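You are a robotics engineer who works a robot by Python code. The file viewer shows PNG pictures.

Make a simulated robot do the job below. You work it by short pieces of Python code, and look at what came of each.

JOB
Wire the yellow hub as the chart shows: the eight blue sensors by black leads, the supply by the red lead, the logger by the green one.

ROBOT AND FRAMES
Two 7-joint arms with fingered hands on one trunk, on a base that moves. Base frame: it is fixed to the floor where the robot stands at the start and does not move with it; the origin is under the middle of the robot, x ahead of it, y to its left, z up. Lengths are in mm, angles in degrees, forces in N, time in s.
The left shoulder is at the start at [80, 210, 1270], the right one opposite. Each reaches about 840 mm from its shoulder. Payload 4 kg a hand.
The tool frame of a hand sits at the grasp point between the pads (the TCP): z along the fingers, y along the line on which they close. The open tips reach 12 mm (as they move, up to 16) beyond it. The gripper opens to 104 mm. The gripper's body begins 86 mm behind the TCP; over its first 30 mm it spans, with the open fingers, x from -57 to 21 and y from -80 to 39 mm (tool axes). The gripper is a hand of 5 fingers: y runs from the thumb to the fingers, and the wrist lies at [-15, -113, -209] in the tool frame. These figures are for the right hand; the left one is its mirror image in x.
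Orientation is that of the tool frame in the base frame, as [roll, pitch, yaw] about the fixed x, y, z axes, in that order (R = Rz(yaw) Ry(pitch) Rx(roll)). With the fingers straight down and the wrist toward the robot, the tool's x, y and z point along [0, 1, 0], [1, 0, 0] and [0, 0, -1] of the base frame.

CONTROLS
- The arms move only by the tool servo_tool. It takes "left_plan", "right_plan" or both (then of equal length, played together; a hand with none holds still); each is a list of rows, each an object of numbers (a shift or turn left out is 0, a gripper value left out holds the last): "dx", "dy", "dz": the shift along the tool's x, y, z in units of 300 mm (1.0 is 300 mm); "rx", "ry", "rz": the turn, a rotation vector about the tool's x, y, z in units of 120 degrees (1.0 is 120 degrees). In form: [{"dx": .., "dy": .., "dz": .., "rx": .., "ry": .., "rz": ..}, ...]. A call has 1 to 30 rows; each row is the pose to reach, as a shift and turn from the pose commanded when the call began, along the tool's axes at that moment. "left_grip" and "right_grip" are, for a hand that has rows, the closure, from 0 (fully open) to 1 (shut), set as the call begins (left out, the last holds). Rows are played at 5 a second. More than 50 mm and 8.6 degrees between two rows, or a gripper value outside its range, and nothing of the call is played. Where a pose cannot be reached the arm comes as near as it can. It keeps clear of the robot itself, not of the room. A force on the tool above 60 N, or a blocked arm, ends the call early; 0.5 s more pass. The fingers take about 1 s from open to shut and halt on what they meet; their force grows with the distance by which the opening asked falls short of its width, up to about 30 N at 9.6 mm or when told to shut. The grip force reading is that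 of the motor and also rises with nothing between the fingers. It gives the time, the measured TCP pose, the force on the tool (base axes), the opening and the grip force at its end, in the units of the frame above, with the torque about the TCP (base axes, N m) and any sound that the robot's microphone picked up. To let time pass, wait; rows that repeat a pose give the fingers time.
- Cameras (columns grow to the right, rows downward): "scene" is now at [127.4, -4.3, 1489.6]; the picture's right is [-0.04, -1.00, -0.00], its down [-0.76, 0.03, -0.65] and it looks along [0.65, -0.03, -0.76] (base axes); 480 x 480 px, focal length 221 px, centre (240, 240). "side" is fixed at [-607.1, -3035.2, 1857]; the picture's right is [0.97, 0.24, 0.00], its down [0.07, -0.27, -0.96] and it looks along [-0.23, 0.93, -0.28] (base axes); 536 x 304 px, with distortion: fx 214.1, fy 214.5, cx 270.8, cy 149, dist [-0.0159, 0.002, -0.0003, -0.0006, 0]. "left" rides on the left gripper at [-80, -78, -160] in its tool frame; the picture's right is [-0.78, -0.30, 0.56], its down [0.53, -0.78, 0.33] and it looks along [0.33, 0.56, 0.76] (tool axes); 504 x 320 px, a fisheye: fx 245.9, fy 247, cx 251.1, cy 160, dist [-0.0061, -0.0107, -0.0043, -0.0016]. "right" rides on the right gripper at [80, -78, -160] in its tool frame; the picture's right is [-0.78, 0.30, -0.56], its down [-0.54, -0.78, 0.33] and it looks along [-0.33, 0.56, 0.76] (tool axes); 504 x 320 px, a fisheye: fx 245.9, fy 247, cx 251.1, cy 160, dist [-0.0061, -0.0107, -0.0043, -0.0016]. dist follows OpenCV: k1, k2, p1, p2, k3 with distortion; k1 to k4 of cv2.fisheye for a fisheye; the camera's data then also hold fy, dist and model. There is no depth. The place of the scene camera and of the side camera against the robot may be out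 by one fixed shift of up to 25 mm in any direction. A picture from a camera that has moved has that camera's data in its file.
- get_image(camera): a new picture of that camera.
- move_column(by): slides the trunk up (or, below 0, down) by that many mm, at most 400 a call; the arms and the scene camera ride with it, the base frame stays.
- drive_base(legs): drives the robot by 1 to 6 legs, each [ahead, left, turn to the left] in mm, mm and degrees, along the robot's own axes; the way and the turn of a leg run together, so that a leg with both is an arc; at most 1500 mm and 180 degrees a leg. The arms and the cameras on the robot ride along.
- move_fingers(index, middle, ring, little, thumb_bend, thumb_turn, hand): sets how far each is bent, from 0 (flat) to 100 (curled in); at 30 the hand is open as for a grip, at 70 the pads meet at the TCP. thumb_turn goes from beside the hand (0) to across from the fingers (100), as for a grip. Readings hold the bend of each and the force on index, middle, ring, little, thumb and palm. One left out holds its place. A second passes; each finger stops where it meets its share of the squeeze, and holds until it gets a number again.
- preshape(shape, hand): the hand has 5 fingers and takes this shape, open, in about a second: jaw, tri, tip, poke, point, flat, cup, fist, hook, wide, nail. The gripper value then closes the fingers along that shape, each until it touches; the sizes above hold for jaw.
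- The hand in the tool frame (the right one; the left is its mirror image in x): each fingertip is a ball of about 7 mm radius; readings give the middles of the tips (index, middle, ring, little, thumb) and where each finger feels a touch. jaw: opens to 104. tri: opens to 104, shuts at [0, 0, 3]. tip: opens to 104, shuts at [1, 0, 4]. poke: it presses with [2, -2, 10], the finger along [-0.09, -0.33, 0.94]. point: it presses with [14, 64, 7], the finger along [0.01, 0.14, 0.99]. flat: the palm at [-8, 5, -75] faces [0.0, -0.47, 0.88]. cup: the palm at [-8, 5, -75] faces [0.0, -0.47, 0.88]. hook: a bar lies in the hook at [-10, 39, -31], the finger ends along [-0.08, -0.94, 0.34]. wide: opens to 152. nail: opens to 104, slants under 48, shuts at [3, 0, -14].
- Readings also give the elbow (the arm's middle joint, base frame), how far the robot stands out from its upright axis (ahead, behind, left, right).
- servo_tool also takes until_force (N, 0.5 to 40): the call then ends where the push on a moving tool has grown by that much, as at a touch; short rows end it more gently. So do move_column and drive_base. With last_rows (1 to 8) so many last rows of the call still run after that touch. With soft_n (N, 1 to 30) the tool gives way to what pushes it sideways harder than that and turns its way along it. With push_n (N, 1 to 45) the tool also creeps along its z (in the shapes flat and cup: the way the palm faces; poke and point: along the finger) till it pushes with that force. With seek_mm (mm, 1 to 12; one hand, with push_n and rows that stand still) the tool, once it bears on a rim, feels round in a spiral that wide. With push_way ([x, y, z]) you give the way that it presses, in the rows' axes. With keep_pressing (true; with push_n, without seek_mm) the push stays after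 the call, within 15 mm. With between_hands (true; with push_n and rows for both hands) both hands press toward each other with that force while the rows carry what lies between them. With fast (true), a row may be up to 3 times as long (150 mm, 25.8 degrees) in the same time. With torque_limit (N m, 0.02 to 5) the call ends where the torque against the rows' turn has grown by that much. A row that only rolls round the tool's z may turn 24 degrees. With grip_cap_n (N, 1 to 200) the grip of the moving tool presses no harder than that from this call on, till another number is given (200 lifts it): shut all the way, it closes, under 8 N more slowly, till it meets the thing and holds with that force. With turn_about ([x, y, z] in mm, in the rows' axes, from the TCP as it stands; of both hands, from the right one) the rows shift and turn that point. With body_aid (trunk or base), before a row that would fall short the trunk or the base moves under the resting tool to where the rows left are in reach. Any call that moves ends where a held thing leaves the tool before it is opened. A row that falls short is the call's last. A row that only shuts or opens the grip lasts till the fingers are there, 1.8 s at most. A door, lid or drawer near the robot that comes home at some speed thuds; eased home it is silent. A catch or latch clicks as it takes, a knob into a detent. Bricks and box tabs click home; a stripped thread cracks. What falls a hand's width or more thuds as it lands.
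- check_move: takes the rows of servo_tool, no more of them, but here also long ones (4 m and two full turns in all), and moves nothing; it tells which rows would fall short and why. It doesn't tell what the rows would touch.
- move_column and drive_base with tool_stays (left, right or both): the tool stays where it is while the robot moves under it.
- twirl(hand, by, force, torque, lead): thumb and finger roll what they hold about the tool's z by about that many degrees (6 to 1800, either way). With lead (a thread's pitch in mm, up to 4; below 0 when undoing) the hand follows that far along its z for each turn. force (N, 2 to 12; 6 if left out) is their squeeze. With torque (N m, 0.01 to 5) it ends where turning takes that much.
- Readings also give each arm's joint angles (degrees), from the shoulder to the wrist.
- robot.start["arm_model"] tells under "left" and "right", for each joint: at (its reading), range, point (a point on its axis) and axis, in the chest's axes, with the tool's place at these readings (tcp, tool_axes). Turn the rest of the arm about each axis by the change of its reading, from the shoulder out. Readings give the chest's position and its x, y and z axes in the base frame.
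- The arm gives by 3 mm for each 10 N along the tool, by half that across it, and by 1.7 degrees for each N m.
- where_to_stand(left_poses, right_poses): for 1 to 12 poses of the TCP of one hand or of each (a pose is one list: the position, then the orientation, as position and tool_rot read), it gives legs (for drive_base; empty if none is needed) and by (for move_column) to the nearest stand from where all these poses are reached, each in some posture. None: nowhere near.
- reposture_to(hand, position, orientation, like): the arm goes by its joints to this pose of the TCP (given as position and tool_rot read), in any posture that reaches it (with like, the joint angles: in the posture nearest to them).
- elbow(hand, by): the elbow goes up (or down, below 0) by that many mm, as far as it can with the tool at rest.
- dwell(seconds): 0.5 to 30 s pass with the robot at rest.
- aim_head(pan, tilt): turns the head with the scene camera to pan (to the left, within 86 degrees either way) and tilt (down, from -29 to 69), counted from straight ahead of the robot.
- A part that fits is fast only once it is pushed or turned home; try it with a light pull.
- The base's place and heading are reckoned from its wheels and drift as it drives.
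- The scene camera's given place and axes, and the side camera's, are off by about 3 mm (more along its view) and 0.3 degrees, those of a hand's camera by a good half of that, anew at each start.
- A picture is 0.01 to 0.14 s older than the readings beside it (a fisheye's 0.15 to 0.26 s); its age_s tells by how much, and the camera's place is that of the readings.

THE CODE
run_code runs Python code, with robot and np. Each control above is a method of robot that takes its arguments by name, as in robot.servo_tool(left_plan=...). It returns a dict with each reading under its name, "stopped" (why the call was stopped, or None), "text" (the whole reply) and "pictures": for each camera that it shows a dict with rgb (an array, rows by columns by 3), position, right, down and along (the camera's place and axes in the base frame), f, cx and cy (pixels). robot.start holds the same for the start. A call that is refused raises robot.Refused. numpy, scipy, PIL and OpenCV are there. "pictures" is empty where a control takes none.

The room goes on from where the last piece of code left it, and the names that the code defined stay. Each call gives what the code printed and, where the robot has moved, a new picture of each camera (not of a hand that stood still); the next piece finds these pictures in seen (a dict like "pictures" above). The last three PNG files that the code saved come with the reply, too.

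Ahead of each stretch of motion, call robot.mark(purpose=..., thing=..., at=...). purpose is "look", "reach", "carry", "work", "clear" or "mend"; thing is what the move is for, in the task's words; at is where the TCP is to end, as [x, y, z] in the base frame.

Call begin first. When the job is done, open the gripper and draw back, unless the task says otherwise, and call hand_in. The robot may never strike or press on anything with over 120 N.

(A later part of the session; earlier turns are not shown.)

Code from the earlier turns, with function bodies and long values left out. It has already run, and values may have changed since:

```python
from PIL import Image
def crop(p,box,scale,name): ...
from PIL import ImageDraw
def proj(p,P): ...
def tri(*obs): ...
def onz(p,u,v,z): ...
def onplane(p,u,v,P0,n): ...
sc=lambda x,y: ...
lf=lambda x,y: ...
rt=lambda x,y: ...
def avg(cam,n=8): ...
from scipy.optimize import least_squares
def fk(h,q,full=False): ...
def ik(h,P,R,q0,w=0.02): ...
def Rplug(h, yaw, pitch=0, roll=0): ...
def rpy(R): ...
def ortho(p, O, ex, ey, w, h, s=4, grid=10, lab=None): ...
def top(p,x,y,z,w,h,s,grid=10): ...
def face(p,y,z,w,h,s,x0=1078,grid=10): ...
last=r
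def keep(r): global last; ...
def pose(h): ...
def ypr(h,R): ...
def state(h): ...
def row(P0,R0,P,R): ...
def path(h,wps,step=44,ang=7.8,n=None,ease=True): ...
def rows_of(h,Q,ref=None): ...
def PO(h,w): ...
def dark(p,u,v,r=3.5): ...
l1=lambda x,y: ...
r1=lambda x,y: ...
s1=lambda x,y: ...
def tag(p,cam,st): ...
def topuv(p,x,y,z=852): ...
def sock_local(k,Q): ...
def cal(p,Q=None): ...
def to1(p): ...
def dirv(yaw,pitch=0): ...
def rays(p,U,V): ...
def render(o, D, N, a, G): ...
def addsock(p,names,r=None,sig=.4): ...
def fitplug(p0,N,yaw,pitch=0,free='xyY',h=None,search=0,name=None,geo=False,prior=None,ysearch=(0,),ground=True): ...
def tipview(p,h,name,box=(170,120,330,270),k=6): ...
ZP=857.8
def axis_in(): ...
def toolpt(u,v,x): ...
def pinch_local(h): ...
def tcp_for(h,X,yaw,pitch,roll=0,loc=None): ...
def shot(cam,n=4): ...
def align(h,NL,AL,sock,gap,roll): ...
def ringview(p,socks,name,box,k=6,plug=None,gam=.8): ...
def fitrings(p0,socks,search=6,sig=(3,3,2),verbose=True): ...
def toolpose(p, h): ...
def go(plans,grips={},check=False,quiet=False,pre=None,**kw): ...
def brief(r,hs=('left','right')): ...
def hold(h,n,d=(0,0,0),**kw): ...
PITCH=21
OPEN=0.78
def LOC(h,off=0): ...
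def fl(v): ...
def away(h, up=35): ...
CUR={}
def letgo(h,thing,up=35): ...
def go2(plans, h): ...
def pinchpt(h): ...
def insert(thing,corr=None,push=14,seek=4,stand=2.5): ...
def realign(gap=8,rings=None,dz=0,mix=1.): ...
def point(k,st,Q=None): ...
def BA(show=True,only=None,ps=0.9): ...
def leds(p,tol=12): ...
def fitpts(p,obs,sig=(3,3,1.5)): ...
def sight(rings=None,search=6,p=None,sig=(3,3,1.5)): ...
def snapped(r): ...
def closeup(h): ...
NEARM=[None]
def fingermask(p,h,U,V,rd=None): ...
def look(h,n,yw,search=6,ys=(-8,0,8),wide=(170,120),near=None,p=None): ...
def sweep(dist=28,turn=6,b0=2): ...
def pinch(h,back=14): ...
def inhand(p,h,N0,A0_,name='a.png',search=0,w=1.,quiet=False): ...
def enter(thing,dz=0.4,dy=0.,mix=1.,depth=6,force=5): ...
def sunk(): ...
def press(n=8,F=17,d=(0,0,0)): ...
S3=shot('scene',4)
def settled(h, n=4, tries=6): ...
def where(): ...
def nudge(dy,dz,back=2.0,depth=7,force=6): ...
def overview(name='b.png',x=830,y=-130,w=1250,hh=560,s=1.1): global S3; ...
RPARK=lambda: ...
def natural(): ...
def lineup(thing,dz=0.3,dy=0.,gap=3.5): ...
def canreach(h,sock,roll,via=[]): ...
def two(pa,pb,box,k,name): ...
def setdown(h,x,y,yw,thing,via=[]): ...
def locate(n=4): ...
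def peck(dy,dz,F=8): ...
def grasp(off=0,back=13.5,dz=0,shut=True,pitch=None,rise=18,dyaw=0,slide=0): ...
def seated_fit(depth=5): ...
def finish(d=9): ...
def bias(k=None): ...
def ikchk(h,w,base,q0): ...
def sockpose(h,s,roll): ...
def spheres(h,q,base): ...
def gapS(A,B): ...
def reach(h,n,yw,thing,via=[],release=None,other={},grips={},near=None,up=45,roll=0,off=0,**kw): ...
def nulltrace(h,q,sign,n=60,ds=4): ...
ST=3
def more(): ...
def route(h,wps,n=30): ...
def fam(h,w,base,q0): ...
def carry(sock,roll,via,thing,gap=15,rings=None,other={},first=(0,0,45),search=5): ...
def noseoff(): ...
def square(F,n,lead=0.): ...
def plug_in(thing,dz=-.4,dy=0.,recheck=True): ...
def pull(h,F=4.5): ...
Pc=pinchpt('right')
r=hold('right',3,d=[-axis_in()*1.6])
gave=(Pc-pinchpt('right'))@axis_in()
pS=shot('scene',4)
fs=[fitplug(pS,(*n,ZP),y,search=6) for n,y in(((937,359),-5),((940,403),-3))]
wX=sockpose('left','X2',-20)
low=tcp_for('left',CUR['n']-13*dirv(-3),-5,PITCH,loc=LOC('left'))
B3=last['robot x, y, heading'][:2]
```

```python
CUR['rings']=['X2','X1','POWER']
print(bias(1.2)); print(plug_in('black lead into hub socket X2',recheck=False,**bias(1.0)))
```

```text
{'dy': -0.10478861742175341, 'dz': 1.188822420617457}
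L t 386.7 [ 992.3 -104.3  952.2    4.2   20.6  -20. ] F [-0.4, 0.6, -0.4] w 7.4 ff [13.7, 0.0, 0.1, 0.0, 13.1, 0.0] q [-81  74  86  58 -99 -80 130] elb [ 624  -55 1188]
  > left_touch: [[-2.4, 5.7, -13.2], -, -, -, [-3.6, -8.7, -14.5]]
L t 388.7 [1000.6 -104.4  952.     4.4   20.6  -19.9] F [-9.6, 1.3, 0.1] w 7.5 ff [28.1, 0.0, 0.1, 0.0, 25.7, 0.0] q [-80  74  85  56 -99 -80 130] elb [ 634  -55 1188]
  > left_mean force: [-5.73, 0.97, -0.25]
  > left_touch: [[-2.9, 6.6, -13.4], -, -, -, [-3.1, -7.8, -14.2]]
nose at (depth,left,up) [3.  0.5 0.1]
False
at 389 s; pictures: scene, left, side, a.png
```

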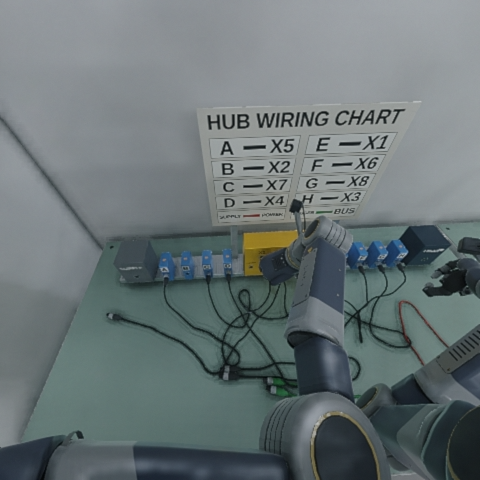

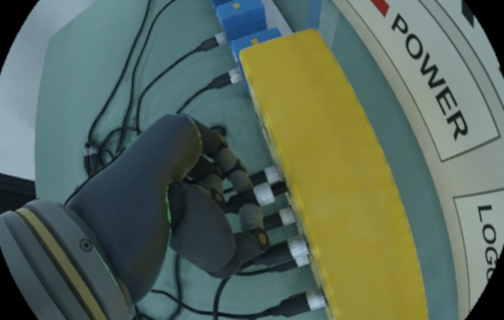

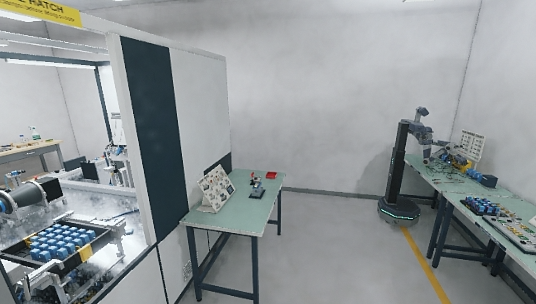

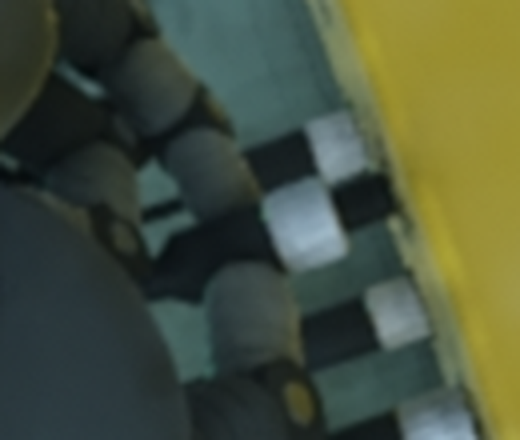

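```python
def nutfit(p,h,socks,sig=(3,3,2.5)):
    ax=axis_in(); yw=np.degrees(np.arctan2(ax[1],ax[0])); q=cal(p); obs=[]
    for s in socks:
        N=point(s,p['st'])-6.3*ax; NEARM[0]=(N,ax,11)
        f=fitplug(p,N,yw,h=h,free='xy',search=3,ground=False); NEARM[0]=None
        obs.append((N,proj(q,f[0]))); print(s,f[0]-N,end='; ')
    X=np.array([o[0] for o in obs]); uv=np.array([o[1] for o in obs])
    s=least_squares(lambda t:np.r_[((proj(q,X-t)-uv)/.4).ravel(),t/np.array(sig)],np.zeros(3),loss='soft_l1'); print('shift',s.x,'res',np.round(s.fun[:-3]*.4,1))
    r=dict(p); r['position']=p['position']+s.x; r['dshift']=s.x; return r
p=shot('left',8); q=nutfit(p,'left',['X3','X4','X5','X6','D','C'])
NL,AL=inhand(q,'left',CUR['NL2'],CUR['AL2'],name='c.png'); P,R=toolpose(q,'left'); ax=axis_in(); ey=np.cross([0,0,1],ax)
e=P+R@(NL+16.2*AL)-point('X2',ST); print([e@ax,e@ey,e[2]], last['left_fingertips'])
uv=proj(cal(q),point('X2',ST)); ringview(q,['X2','X3','X5','X6','X1'],'a.png',(int(uv[0]-65),int(uv[1]-65),int(uv[0]+45),int(uv[1]+85)),k=6)
pR=shot('right',6); crop(pR,(0,130,120,290),6,'b.png')
```

```text
X3 [-1.6 -3.9  0. ]; X4 [-1.8  0.8  0. ]; X5 [-2.1  1.4  0. ]; X6 [-2.  0.  0.]; D [-2.5 -1.4  0. ]; C [-2.2 -2.6  0. ]; shift [1.9 0.2 1.9] res [-2.1 -5.1 -0.2  0.3  0.7  1.7  0.1  0.1  0.5 -0.2  0.1 -0.4]
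nut [1012.   -99.8  967.9] yaw 1.4 pitch 2.7 | tool nut [-15.6  -2.   -9.8] tip [-30.9  -3.1  -4.6] lean 19.0 skew -4.0
[np.float64(0.182100617987488), np.float64(0.9041912789495714), np.float64(2.2925547497595744)] [[-3.6, 10.3, -13.9], [9.2, -2.4, -58.7], [24.9, -4.0, -65.6], [36.6, -5.6, -71.4], [-2.4, -13.4, -15.7]]
at 389 s; pictures: c.png, a.png, b.png
```

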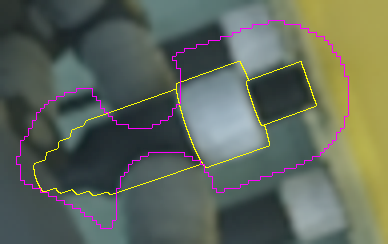

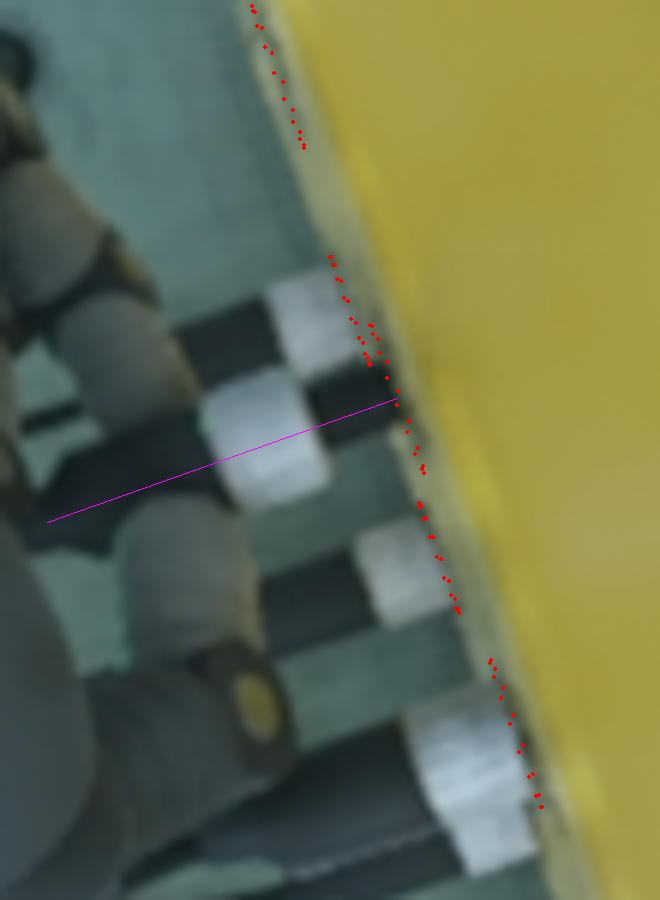

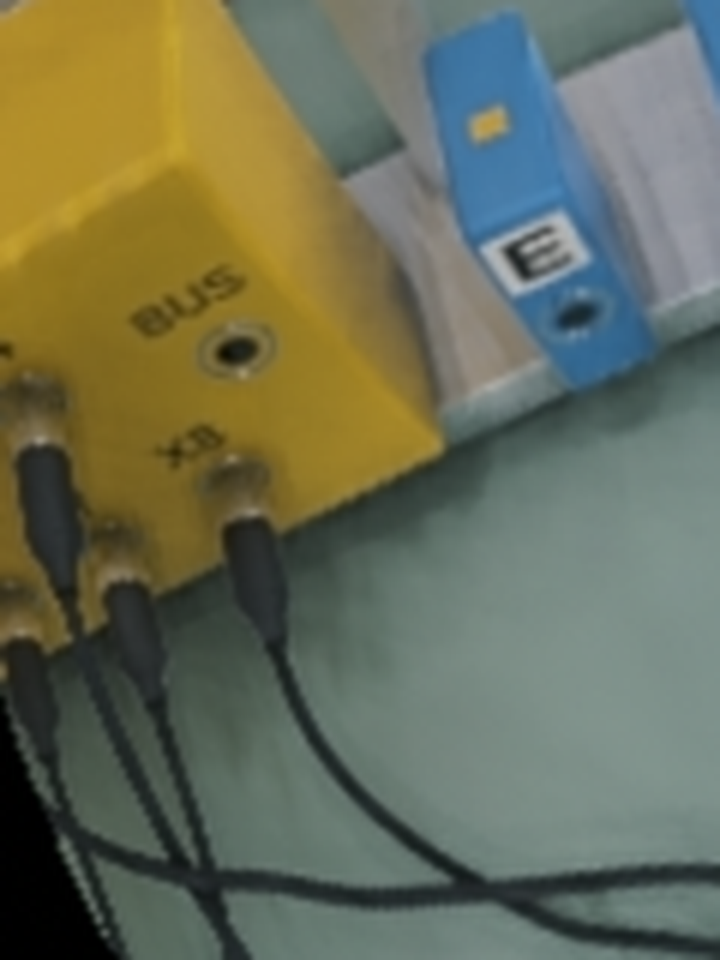

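```python
def contact(n=25):
    h=CUR['h']; Fs=[];Ms=[]
    for i in range(n):
        r=robot.get_image(camera='side')
        if h+'_ft_force' not in r: print(r.keys()); return
        Fs.append(r[h+'_ft_force']); Ms.append(r[h+'_wrist_torque'])
    F=np.mean(Fs,0); M=np.mean(Ms,0)*1000; P,R=pose(h); t=R@CUR['tipL']; ax=axis_in(); ey=np.cross([0,0,1],ax)
    m=M-np.cross(t,F); fa=F@ax
    print('F',F,np.std(Fs,0),'M',M,np.std(Ms,0)*1000,'contact off the axis (left, up): %.1f %.1f'%(-m[2]/fa,(m@ey)/fa))
    return F,M
print(contact())
```

```text
dict_keys(['stopped', 'text', 'taken', 'pictures'])
None
at 389 s; pictures: none, as the robot has not moved
```

```python
def contact(n=3):
    h=CUR['h']; Fs=[last[h+'_ft_force']];Ms=[last[h+'_wrist_torque']]
    for i in range(n):
        r=keep(robot.dwell(seconds=.5)); Fs.append(r[h+'_ft_force']); Ms.append(r[h+'_wrist_torque'])
    print(Fs,Ms); F=np.mean(Fs,0); M=np.mean(Ms,0)*1000; P,R=pose(h); t=R@CUR['tipL']; ax=axis_in(); ey=np.cross([0,0,1],ax)
    m=M-np.cross(t,F); fa=F@ax
    print('F',F,'M',M,'tip',t,'contact off the axis (left, up): %.1f %.1f'%(-m[2]/fa,(m@ey)/fa))
contact()
```

```text
[[-9.6, 1.3, 0.1], [-8.2, 0.6, -0.5], [-8.2, 1.0, 0.0], [-8.6, 0.4, 0.0]] [[0.02, -0.12, 0.08], [-0.05, -0.12, 0.09], [-0.04, -0.12, 0.04], [-0.01, -0.1, 0.07]]
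F [-8.6  0.8 -0.1] M [ -20. -115.   70.] tip [28.5  3.9 14.3] contact off the axis (left, up): 1.5 -0.7
at 390 s; pictures: scene, side
```

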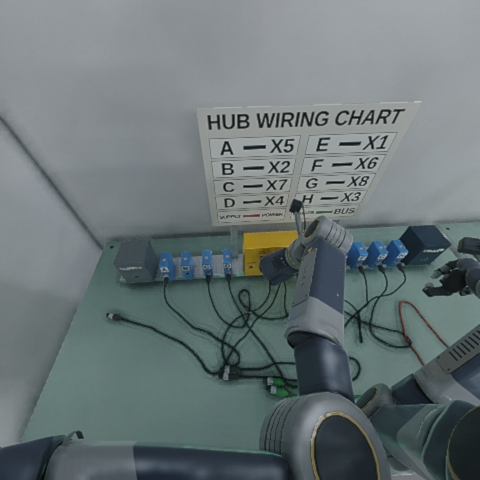

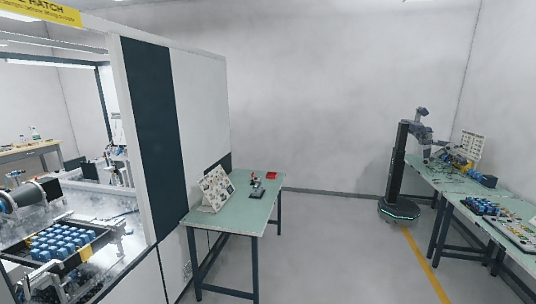

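```python
def peck(dy,dz,F=9):
    h=CUR['h']; ax=axis_in(); ey=np.cross([0,0,1],ax); c=ey*dy+np.array([0,0,dz]); b=-np.array(last[h+'_ft_force'])@ax/1.55+2
    e=noseoff(); CUR['home']=CUR['home']+ey*e[1]+np.array([0,0,e[2]])+c
    hold(h,1,d=[-ax*b*.7+c*.2,-ax*b+c]); hold(h,8,push_n=F,way=ax); d=sunk(); CUR['pull']=0
    if d>4.8:
        s=square(20,8,.9)
        if not s and noseoff()[0]>9: s=square(24,6)
    closeup(h); return CUR['pull']>1.5
print(peck(-.5,2.0))
```

```text
L t 391.1 [ 997.4 -105.1  953.5    4.3   20.7  -19.8] F [-0.3, -0.8, -0.8] w 7.3 ff [17.1, 0.0, 0.1, 0.0, 16.6, 0.0] q [-81  74  85  58 -98 -80 130] elb [ 626  -53 1190]
  > left_touch: [[-2.7, 6.1, -12.7], -, -, -, [-3.1, -9.7, -14.1]]
L t 393.0 [1006.  -105.2  954.6    4.3   20.5  -20. ] F [-8.6, 1.5, -0.8] w 8.1 ff [28.6, 0.1, 0.1, 0.0, 26.0, 0.1] q [-78  75  84  55 -98 -80 130] elb [ 639  -54 1190]
  > left_mean force: [-4.12, 0.14, -0.37]
  > left_touch: [[-3.1, 6.1, -13.4], -, -, -, [-2.5, -7.9, -13.9]]
nose at (depth,left,up) [ 8.4 -0.5  0.6]
L t 394.8 [1012.6 -105.   954.4    4.4   20.4  -19.9] F [-16.3, 3.9, -0.1] w 8.1 ff [31.6, 0.0, 0.0, 0.0, 27.2, 0.0] q [-76  75  84  53 -98 -80 131] elb [ 647  -49 1189]
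  > left_mean force: [-15.07, 2.69, -0.04]
  > left_touch: [[-2.8, 7.2, -13.0], -, -, -, [-1.6, -8.5, -14.0]]
  > heard: snap
nose at (depth,left,up) [15.  -0.5  0.3]
L t 396.1 [1009.1 -105.2  954.2    4.3   20.7  -19.9] F [3.7, 0.7, 0.9] w 6.9 ff [27.4, 0.1, 0.1, 0.0, 27.7, 0.0] q [-78  74  84  55 -98 -80 130] elb [ 637  -53 1189]
  > left_mean force: [3.56, 0.15, 0.81]
  > left_touch: [[-3.5, 6.0, -12.8], -, -, -, [-3.6, -7.2, -13.5]]
pull 3.6 N, gave 3.6 mm of 13.3
True
at 396 s; pictures: scene, left, side, a.png
```

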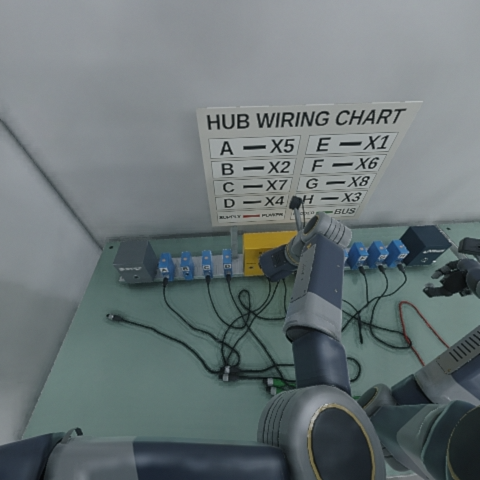

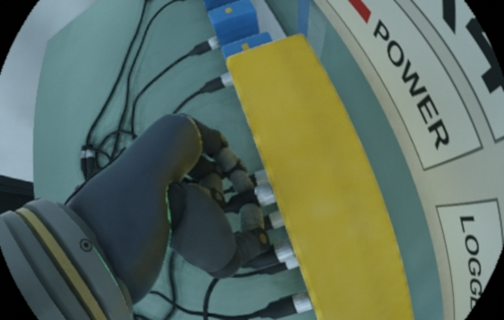

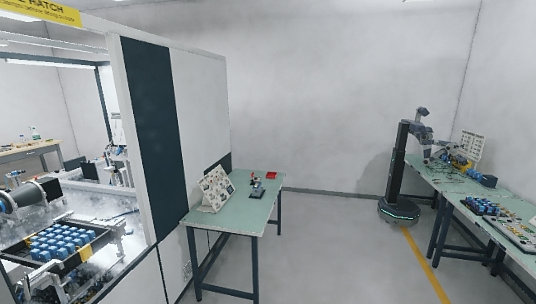

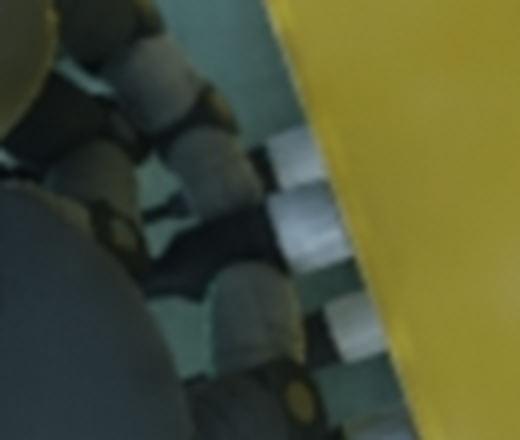

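```python
overview(x=850,y=200,w=700,hh=420,s=1.8)
f=fitplug(S3,(893,385,ZP),72,search=12,ysearch=(-15,0,15),name='a.png'); print(f)
n,yw=f[0],f[1]; B3=last['robot x, y, heading'][:2]
for h,q0 in(('left',[-60,50,80,80,-70,-80,130]),('left',[0,40,0,80,-30,-90,160]),('right',[-50,50,0,40,-30,-70,110])):
    for dy in(0,-30):
        w=tcp_for(h,n-14*dirv(yw),yw+dy,PITCH,loc=LOC(h)); print(h,dy,ikchk(h,w,B3,q0))
w=tcp_for('left',n-14*dirv(yw),yw,PITCH,loc=LOC('left')); wB=sockpose('left','B',-5)
a=[away('left'),(900,50,1010,10,21,-15),(880,280,970,50,21,-5),w+(0,0,45,0,0,0),w]
print(route('left',a)); print(route('left',a+[w+(0,0,60,0,0,0),(900,230,950,25,21,-3),wB-(70,0,0,0,0,0),wB]))
```

```text
(array([913.8, 373.4, 857.8]), 73.92489416244679, 0.0)
left 0 (array([-41,  46,  82,  71, -85, -96, 141]), 0.0, 464)
left -30 (array([-61,  35,  88,  87, -77, -84, 118]), 0.0, 407)
left 0 (array([ -30,   31,   50,   71,  -61, -112,  146]), 0.0, 464)
left -30 (array([   0,   11,   -4,   87,  -41, -111,  134]), 0.0, 407)
right 0 (array([-68,  53,  -9,  26, -34, -63, 109]), 0.0, 575)
right -30 (array([-72,  65,  -9,   5, -34, -74, 139]), 31.8, 597)
every row is in reach
every row is in reach
at 396 s; pictures: scene, side, b.png, a.png
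```

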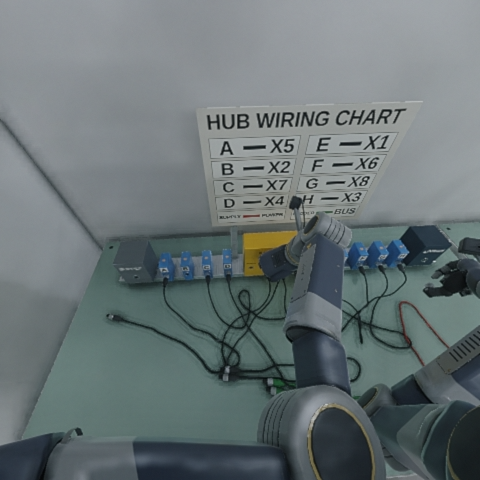

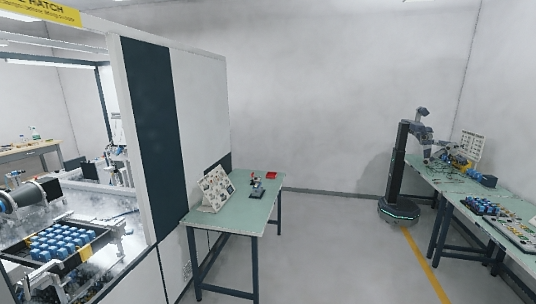

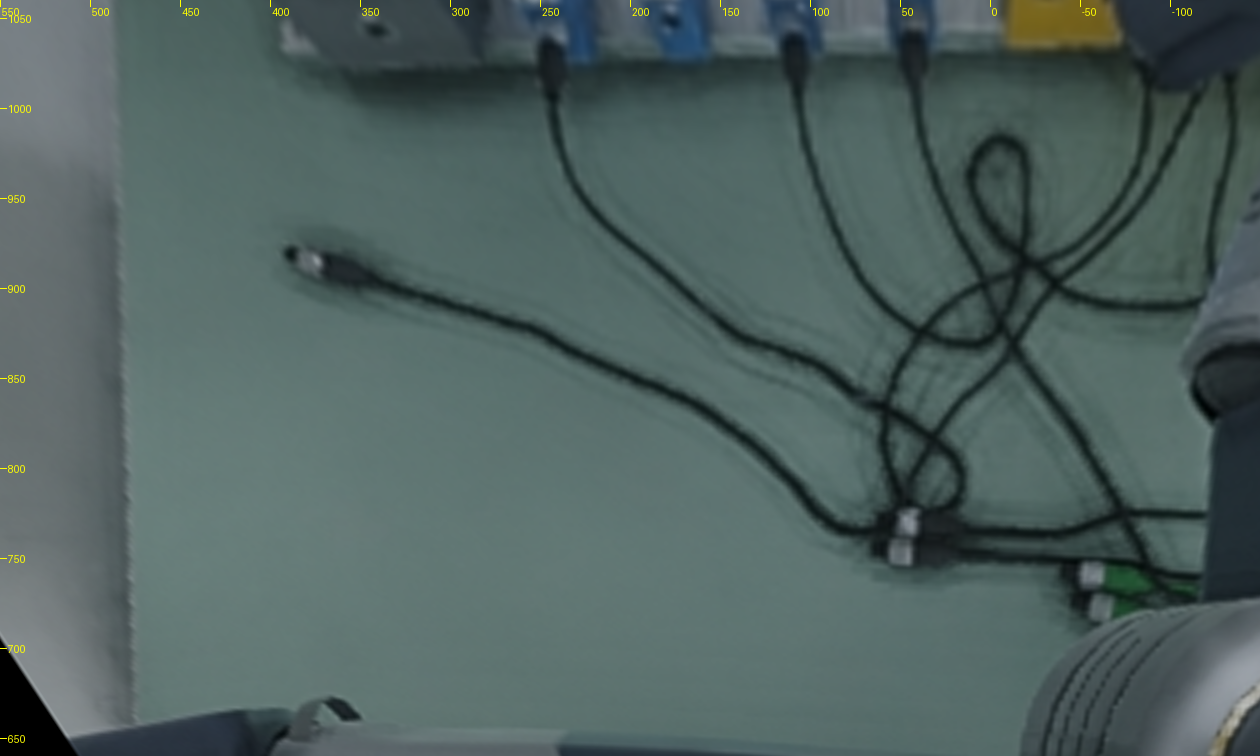

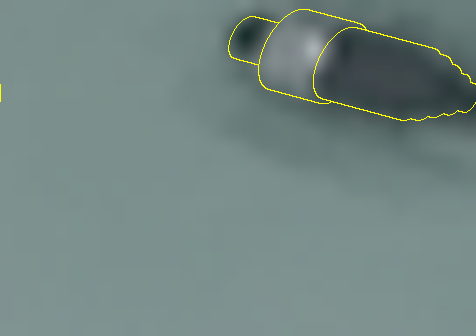

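```python
q=cal(S3); ax=axis_in(); ey=np.cross([0,0,1],ax); X=point('SUP',ST); print(X)
box=(105,230,175,292); k=12; im=Image.fromarray(S3['rgb']).crop(box).resize(((box[2]-box[0])*k,(box[3]-box[1])*k),Image.BICUBIC).point(lambda v:255*(v/255)**.7); d=ImageDraw.Draw(im)
for z in(950,970,990):
    pts=[(proj(q,np.r_[(X+ey*s)[:2],z])-box[:2]+.5)*k for s in(-45,45)]; d.line([tuple(p_) for p_ in pts],fill=(255,0,0)); d.text(tuple(pts[1]),str(z),fill=(255,255,0))
im.save('a.png')
R=Rplug('left',*w[3:])
for l in[(15,-80,-116),(15,-55,-125),(15,-75,-155),(15,-95,-185),(15,-113,-209),(-80,-78,-160)]: print(l,np.round(w[:3]+R@np.array(l)))
```

```text
[1014.8  316.7  904.2]
(15, -80, -116) [972. 287. 946.]
(15, -55, -125) [947. 291. 955.]
(15, -75, -155) [963. 275. 983.]
(15, -95, -185) [ 979.  259. 1011.]
(15, -113, -209) [ 994.  246. 1033.]
(-80, -78, -160) [ 990.  358. 1022.]
at 396 s; pictures: a.png
```

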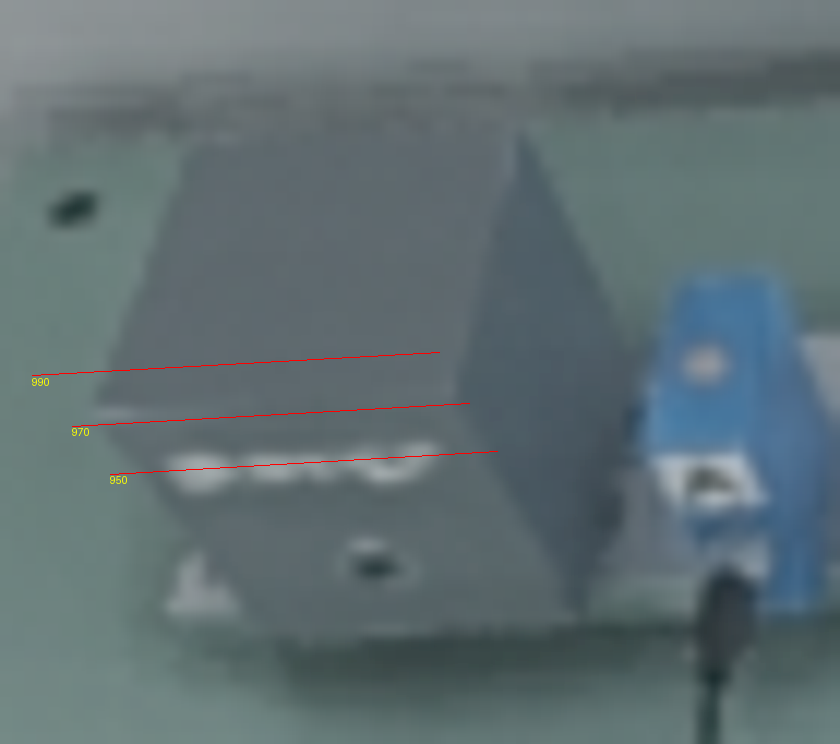

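```python
def grasp(off=0,back=14,dz=0,shut=True,pitch=None,rise=18,dyaw=0,slide=0,roll=0):
    h,n,yw,p=CUR['h'],CUR['n'],CUR['yw'],CUR['pic']; pitch=pitch or PITCH; s=-1 if h=='right' else 1
    e=pose(h)[0]-toolpose(p,h)[0]; e[2]*=.5
    X=n-back*dirv(yw)+e; X[2]=857.4+e[2]+dz
    if slide:
        th=dirv(yw-s*90); W=[tcp_for(h,X+(0,0,22),yw,pitch,s*9,loc=LOC(h,4.5)),tcp_for(h,X+(0,0,4.5),yw,pitch,s*10,loc=LOC(h,4.5)),tcp_for(h,X+th*slide,yw-s*slide*.5,pitch,0,loc=LOC(h,4.5))]
        r=go({h:W},step=12,ang=5)
    else:
        w=tcp_for(h,X+(0,0,abs(roll)*.25),yw+dyaw,pitch,roll,loc=LOC(h,off)); w1=w+np.r_[0,0,rise,0,0,0]
        if rise<10: w1=(w+state(h))/2+np.r_[0,0,rise,0,0,0]
        r=go({h:[w1,w]},step=16)
    if r['stopped'] or np.linalg.norm(r[h+'_ft_force'])>8 or not shut: print('not shut'); closeup(h); return False
    return pinch(h,back)
print(reach('left',(913.8,373.4),72,'black lead for sensor B, other plug',via=[(900,50,1010,10,21,-15),(875,280,975,50,21,-8)],release='left',roll=-4))
```

```text
L t 400.1 [906.9 357.3 889.4  72.1  21.2  -3.8] F [-0.6, -0.5, 0.9] w 23.3 ff [0.1, 0.1, 0.0, 0.1, 0.0, 0.0] q [-47  60  96  84 -99 -85 133] elb [ 761   32 1121]
plug (array([915.3, 376. , 857.8]), 72.45273040832551, 0.0)
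None
at 400 s; pictures: scene, left, side, a.png
```

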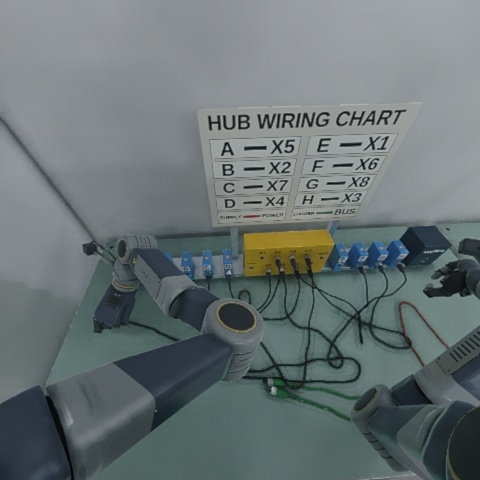

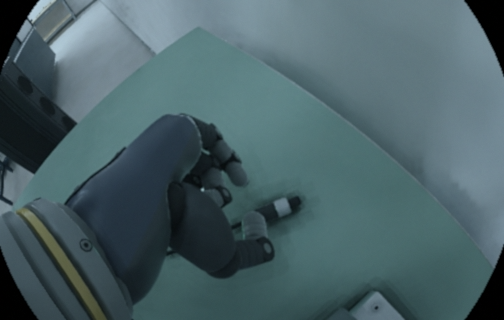

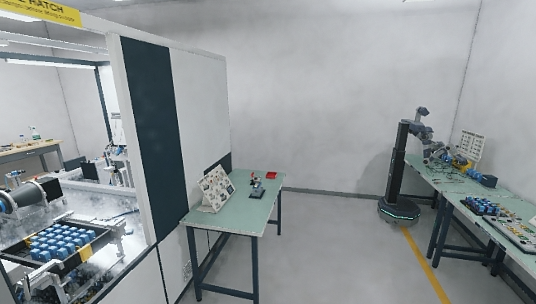

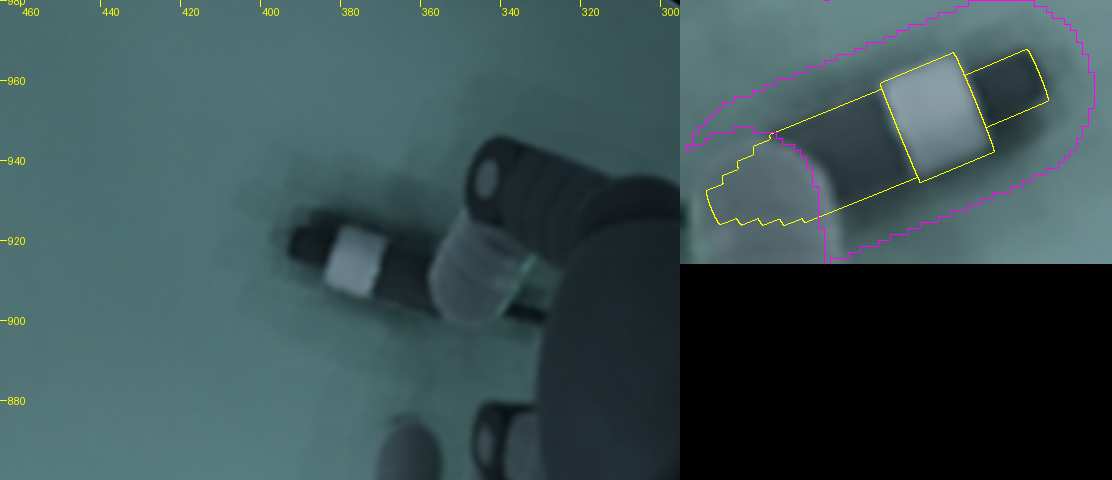

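```python
if grasp(roll=-4):
    print(carry('B',-3,[(895,370,1060,58,21,-4),(895,260,1010,22,21,-4)],'black lead to sensor B',rings=['B'],first=(-3,0,55)))
```

```text
L t 401.4 [912.5 364.8 844.5  72.2  21.   -4.1] F [0.4, 1.5, 3.1] w 23.5 ff [2.8, 0.0, 0.0, 0.0, 0.0, 0.0] q [-44  56  99  77 -96 -81 137] elb [ 767   46 1106]
  > left_touch: [[2.6, 21.9, -8.9], -, -, -, -]
L t 403.9 [912.5 364.7 844.2  72.1  21.   -4.1] F [1.1, -0.1, 3.2] w 10.8 ff [6.8, 0.1, 0.0, 0.0, 4.8, 0.1] q [-44  56  99  77 -96 -81 137] elb [ 764   48 1107]
  > left_mean force: [-0.21, 0.15, 2.54]
  > left_touch: [[-1.1, 9.4, -12.3], -, -, -, [-2.7, -8.0, -14.5]]
in hand: nut [-16.5  -3.1  -9.4] skew -1.4
L t 408.4 [977.6 164.3 888.6   6.   21.1  -3.3] F [0.0, -0.6, -0.1] w 8.9 ff [12.1, 0.1, 0.0, 0.1, 12.3, 0.0] q [-84  56  97  90 -92 -66 103] elb [ 610  -15 1104]
  > left_touch: [[-2.8, 6.0, -13.0], -, -, -, [-2.6, -8.4, -14.0]]
camera shift [ 0.6  0.1 -0.2] ['lA', 'lB', 'lC'] rms px 0.02
nut [991.8 162.9 903.6] yaw 3.5 pitch -0.7 | tool nut [-16.7  -2.6  -8.8] tip [-31.7  -3.2  -2.8] lean 21.8 skew -2.5
tip - socket (along,left,up) [-11.9  -0.7  -0.1]
None
at 409 s; pictures: scene, left, side, c.png, a.png
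```

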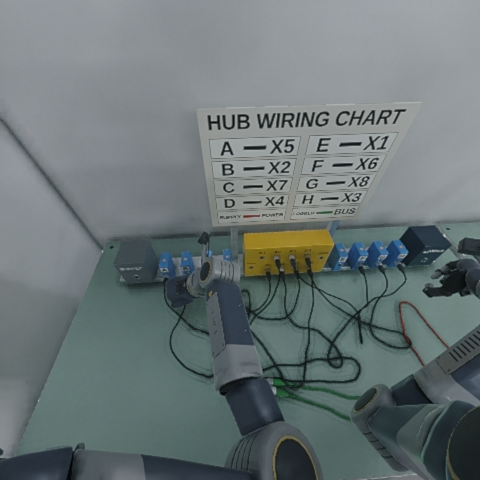

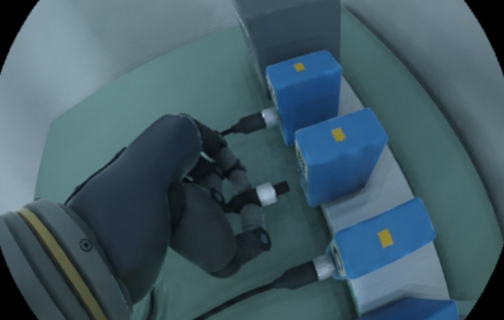

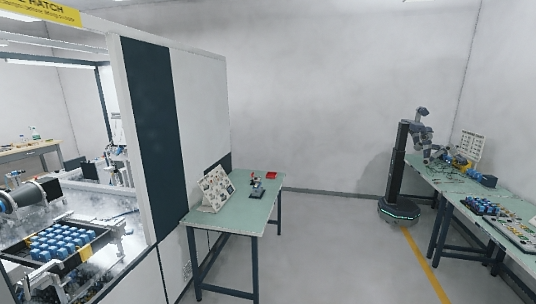

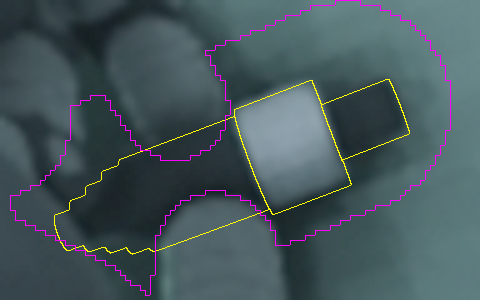

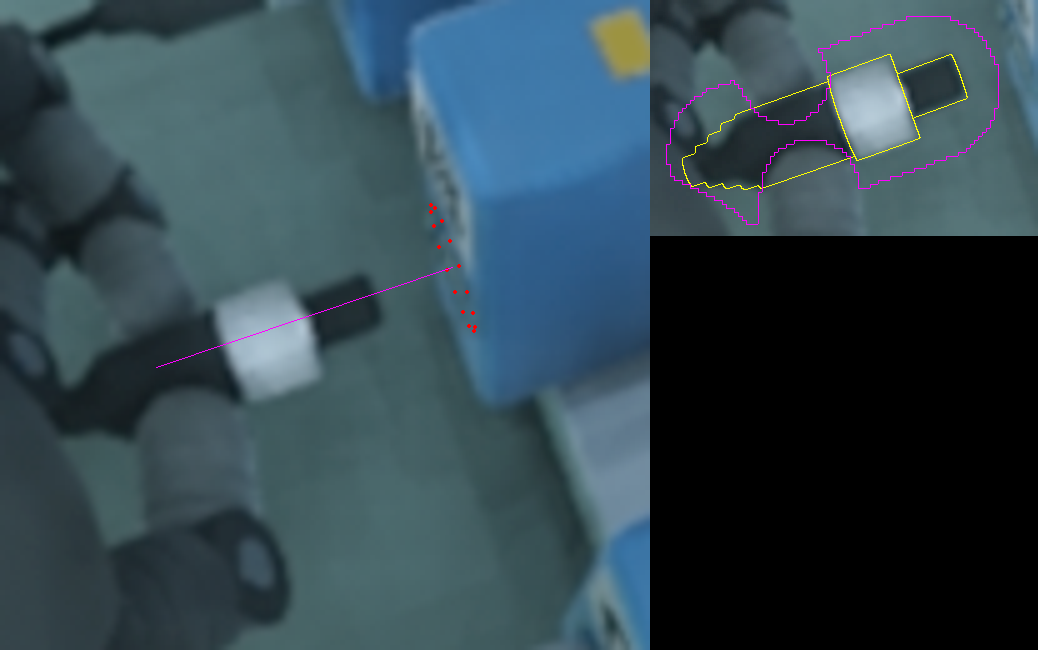

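```python
print(bias(2.0)); print(plug_in('black lead into sensor B',**bias(2.0)))
```

```text
{'dy': -0.7471187192835628, 'dz': 1.8447563708709982}
L t 409.6 [984.8 164.2 889.9   4.3  21.7  -3.3] F [0.2, 0.5, 0.2] w 8.8 ff [11.5, 0.1, 0.0, 0.0, 11.7, 0.0] q [-83  55  96  90 -90 -65 101] elb [ 608  -14 1099]
  > left_touch: [[-3.4, 5.6, -13.2], -, -, -, [-2.8, -8.3, -14.7]]
camera shift [ 0.5 -0.  -0.5] ['lA', 'lB', 'lC'] rms px 0.06
after line-up [-5.6 -0.9  1. ]
L t 411.8 [991.  164.7 891.1   4.4  21.6  -3.3] F [-9.4, -0.1, 0.4] w 8.8 ff [25.3, 0.0, 0.1, 0.0, 25.4, 0.0] q [-81  55  95  88 -91 -65 101] elb [ 618  -14 1100]
  > left_mean force: [-6.08, -0.38, 0.33]
  > left_touch: [[-2.8, 6.2, -11.1], -, -, -, [-3.5, -7.8, -11.8]]
nose at (depth,left,up) [ 1.4 -0.9  0.6]
False
at 412 s; pictures: scene, left, side, a.png
```

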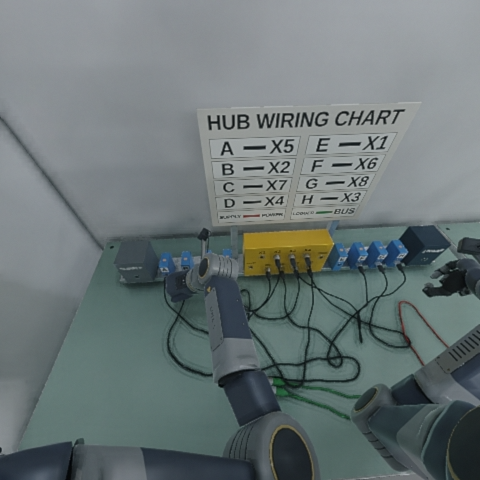

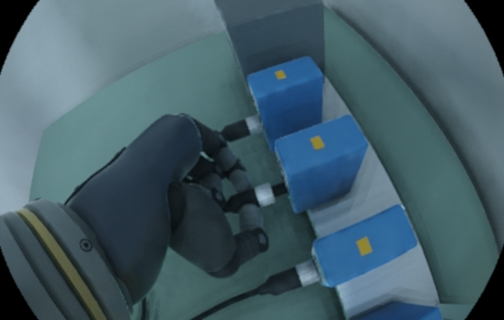

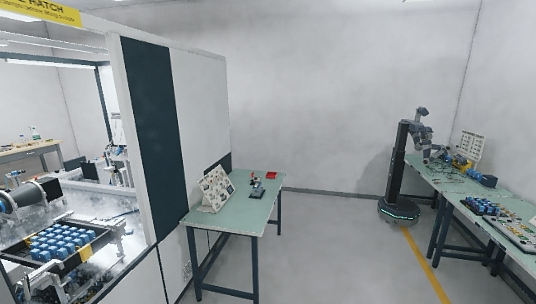

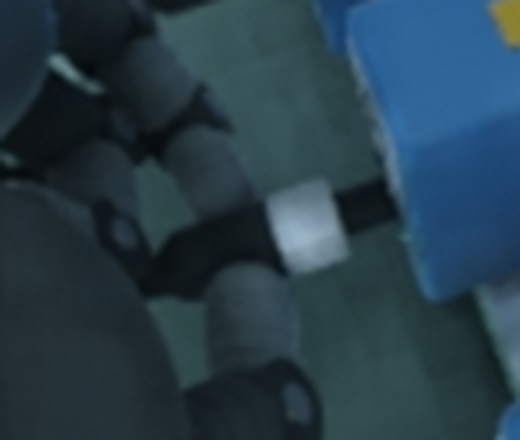

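```python
def diag(name='a.png'):
    h,sock=CUR['h'],CUR['sock']; q,e0=locate(8); NL,AL=inhand(q,h,CUR['NL2'],CUR['AL2'],name='c.png'); P,R=toolpose(q,h); ax=axis_in(); ey=np.cross([0,0,1],ax)
    e=P+R@(NL+16.2*AL)-point(sock,ST); d=point(sock,ST)-cal(q)['position']; d/=np.linalg.norm(d); side=np.cross(ax,d); side/=np.linalg.norm(side)
    print('rigid',e0,'seen',np.round([e@ax,e@ey,e[2]],1),'view dir (left,up)',np.round([d@ey,d[2]],2),'across',np.round([side@ey,side[2]],2),round(float(e@side),1))
    uv=proj(cal(q),point(sock,ST)); ringview(q,[sock],name,(int(uv[0]-55),int(uv[1]-45),int(uv[0]+55),int(uv[1]+45)),k=7); return q
q=diag(); p=CUR['pic']
nutfit(q,'left',['A','C']); print(last['left_wrist_torque'],last['left_ft_force'],last['left_fingertips'])
pS=shot('scene',6); crop(pS,(150,235,230,310),9,'b.png')
```

```text
camera shift [ 0.3  0.2 -0.7] ['lA', 'lB', 'lC'] rms px 0.12
nut [1003.4  164.1  904.6] yaw 0.2 pitch -1.7 | tool nut [-15.   -2.1  -8.7] tip [-29.8  -3.2  -2.3] lean 23.5 skew -4.3
rigid [ 1.2 -0.7  1.9] seen [-0.3 -0.9  0.6] view dir (left,up) [ 0.4 -0.9] across [0.9 0.4] -0.6
A [-0.1  0.3  0. ]; C [ 0.1 -1.1  0. ]; shift [ 0.   1.1 -1.7] res [ 0.1  0.  -0.1 -0. ]
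[0.02, -0.13, -0.01] [-9.4, -0.1, 0.4] [[-3.2, 11.1, -14.9], [8.1, -2.4, -59.1], [24.2, -3.5, -65.1], [37.3, -5.2, -69.9], [-1.8, -12.6, -15.7]]
at 412 s; pictures: c.png, a.png, b.png
```

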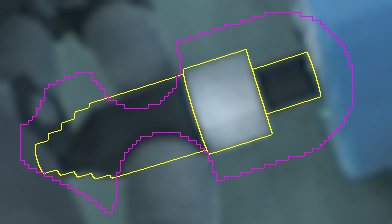

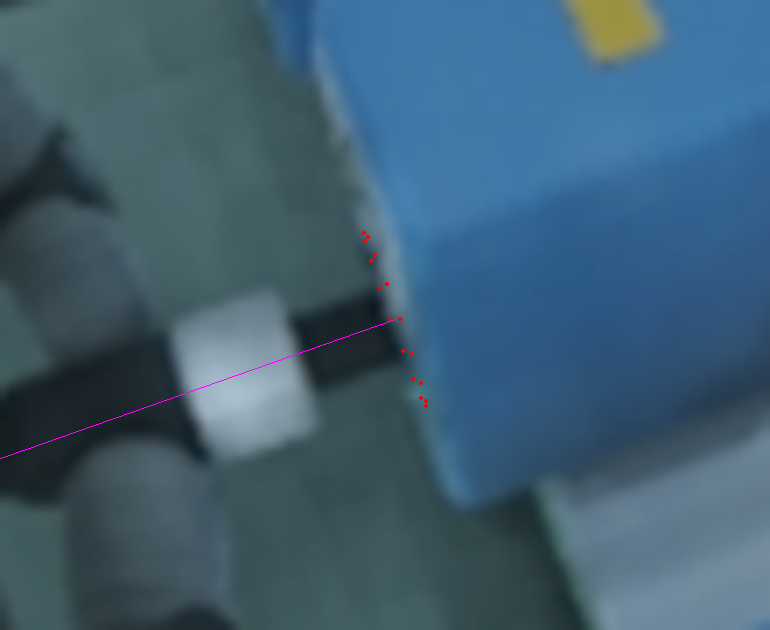

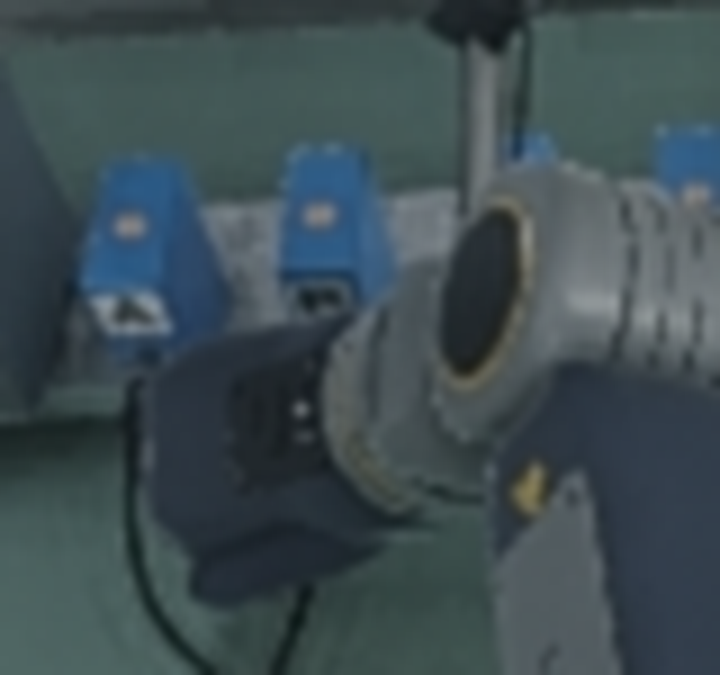

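```python
print(peck(-.2,1.8))
```

```text
L t 412.7 [987.  163.1 892.9   4.1  21.8  -3.2] F [-0.6, 0.1, 0.3] w 8.7 ff [13.7, 0.0, 0.0, 0.0, 13.9, 0.0] q [-83  55  96  90 -90 -65 101] elb [ 610  -14 1101]
  > left_touch: [[-3.8, 5.4, -13.4], -, -, -, [-4.5, -7.6, -14.1]]
L t 414.4 [995.2 163.7 892.7   4.1  21.6  -3.2] F [-6.4, -1.8, 0.6] w 8.7 ff [23.8, 0.0, 0.0, 0.0, 24.6, 0.0] q [-80  55  94  88 -91 -65 101] elb [ 619  -12 1103]
  > left_mean force: [-3.0, -0.53, -0.42]
  > left_touch: [[-3.6, 5.6, -10.9], -, -, -, [-4.0, -7.8, -11.8]]
nose at (depth,left,up) [ 5.5 -1.1 -0.2]
L t 416.3 [1004.8  164.5  892.     4.5   21.4   -3.3] F [-17.5, -1.6, -2.1] w 8.8 ff [26.8, 0.0, 0.0, 0.0, 25.8, 0.1] q [-78  56  93  85 -91 -66 101] elb [ 628  -12 1107]
  > left_mean force: [-13.53, -1.5, -1.57]
  > left_touch: [[-2.0, 6.0, -10.8], -, -, -, [-2.3, -8.1, -12.1]]
  > heard: snap
nose at (depth,left,up) [15.2 -0.4 -1. ]
L t 417.6 [1000.8  164.6  893.3    3.7   21.5   -3.1] F [9.3, 0.1, -0.2] w 7.2 ff [26.4, 0.0, 0.0, 0.1, 26.0, 0.0] q [-80  55  94  87 -90 -65 101] elb [ 622  -11 1096]
  > left_mean force: [7.93, 0.4, -0.94]
  > left_touch: [[-3.3, 5.4, -11.6], -, -, -, [-5.2, -8.2, -11.7]]
pull 7.9 N, gave 4.0 mm of 14.2
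True
at 418 s; pictures: scene, left, side, a.png
```

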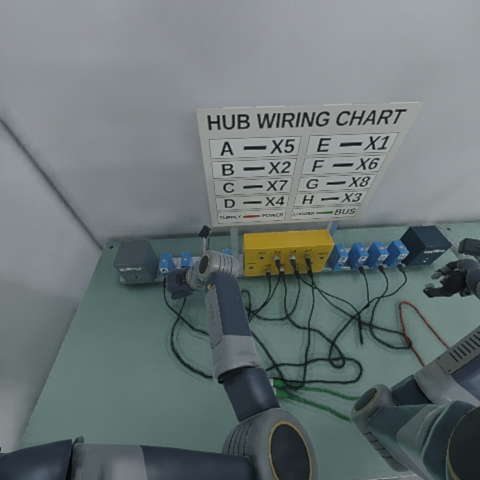

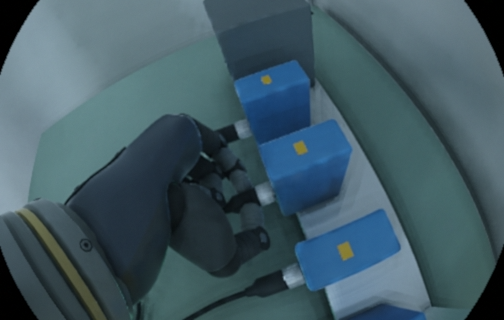

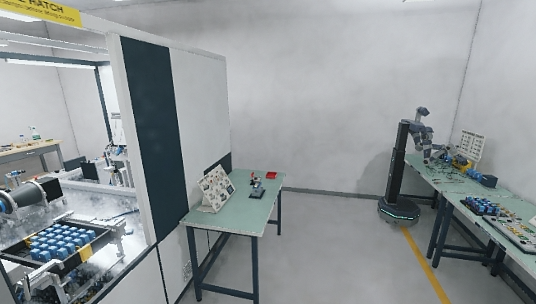

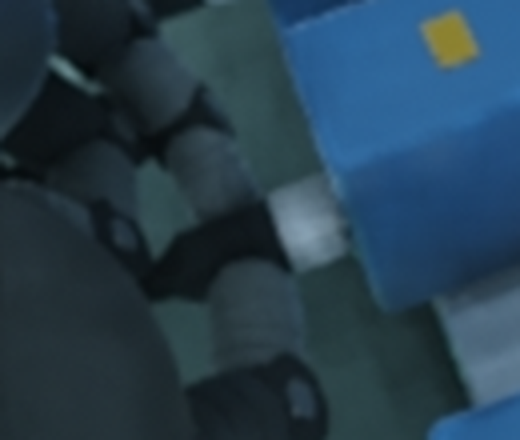

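```python
bx,by=last['robot x, y, heading'][:2]; wp=np.array([bx+390,by+380,1060,-30,55,0.])
plans={'left':[away('left'),(915,270,1000,-12,38,0),wp]}
if go(plans,check=True):
    robot.mark(purpose='clear',thing='black lead in sensor B',at=fl(wp[:3]))
    r=go(plans,{'left':OPEN},pre=('left',[axis_in()*2.5]*2))
    if r['left_elbow'][1]<by+130:
        r=keep(robot.elbow(hand='left',by=float(965-r['left_elbow'][2]))); brief(r,['left'])
overview(x=800,y=-100,w=760,hh=420,s=1.7); print(last['stands out'])
```

```text
L t 420.5 [ 900.5  406.5 1059.5  -29.9   54.9    0.1] F [0.3, 0.2, -0.8] w 23.0 ff [0.0, 0.0, 0.0, 0.0, 0.0, 0.0] q [-70   6 133 131  41 -82  26] elb [602 186 976]
[413.0, 270.0, 459.0, 529.0]
at 420 s; pictures: scene, left, side, b.png
```

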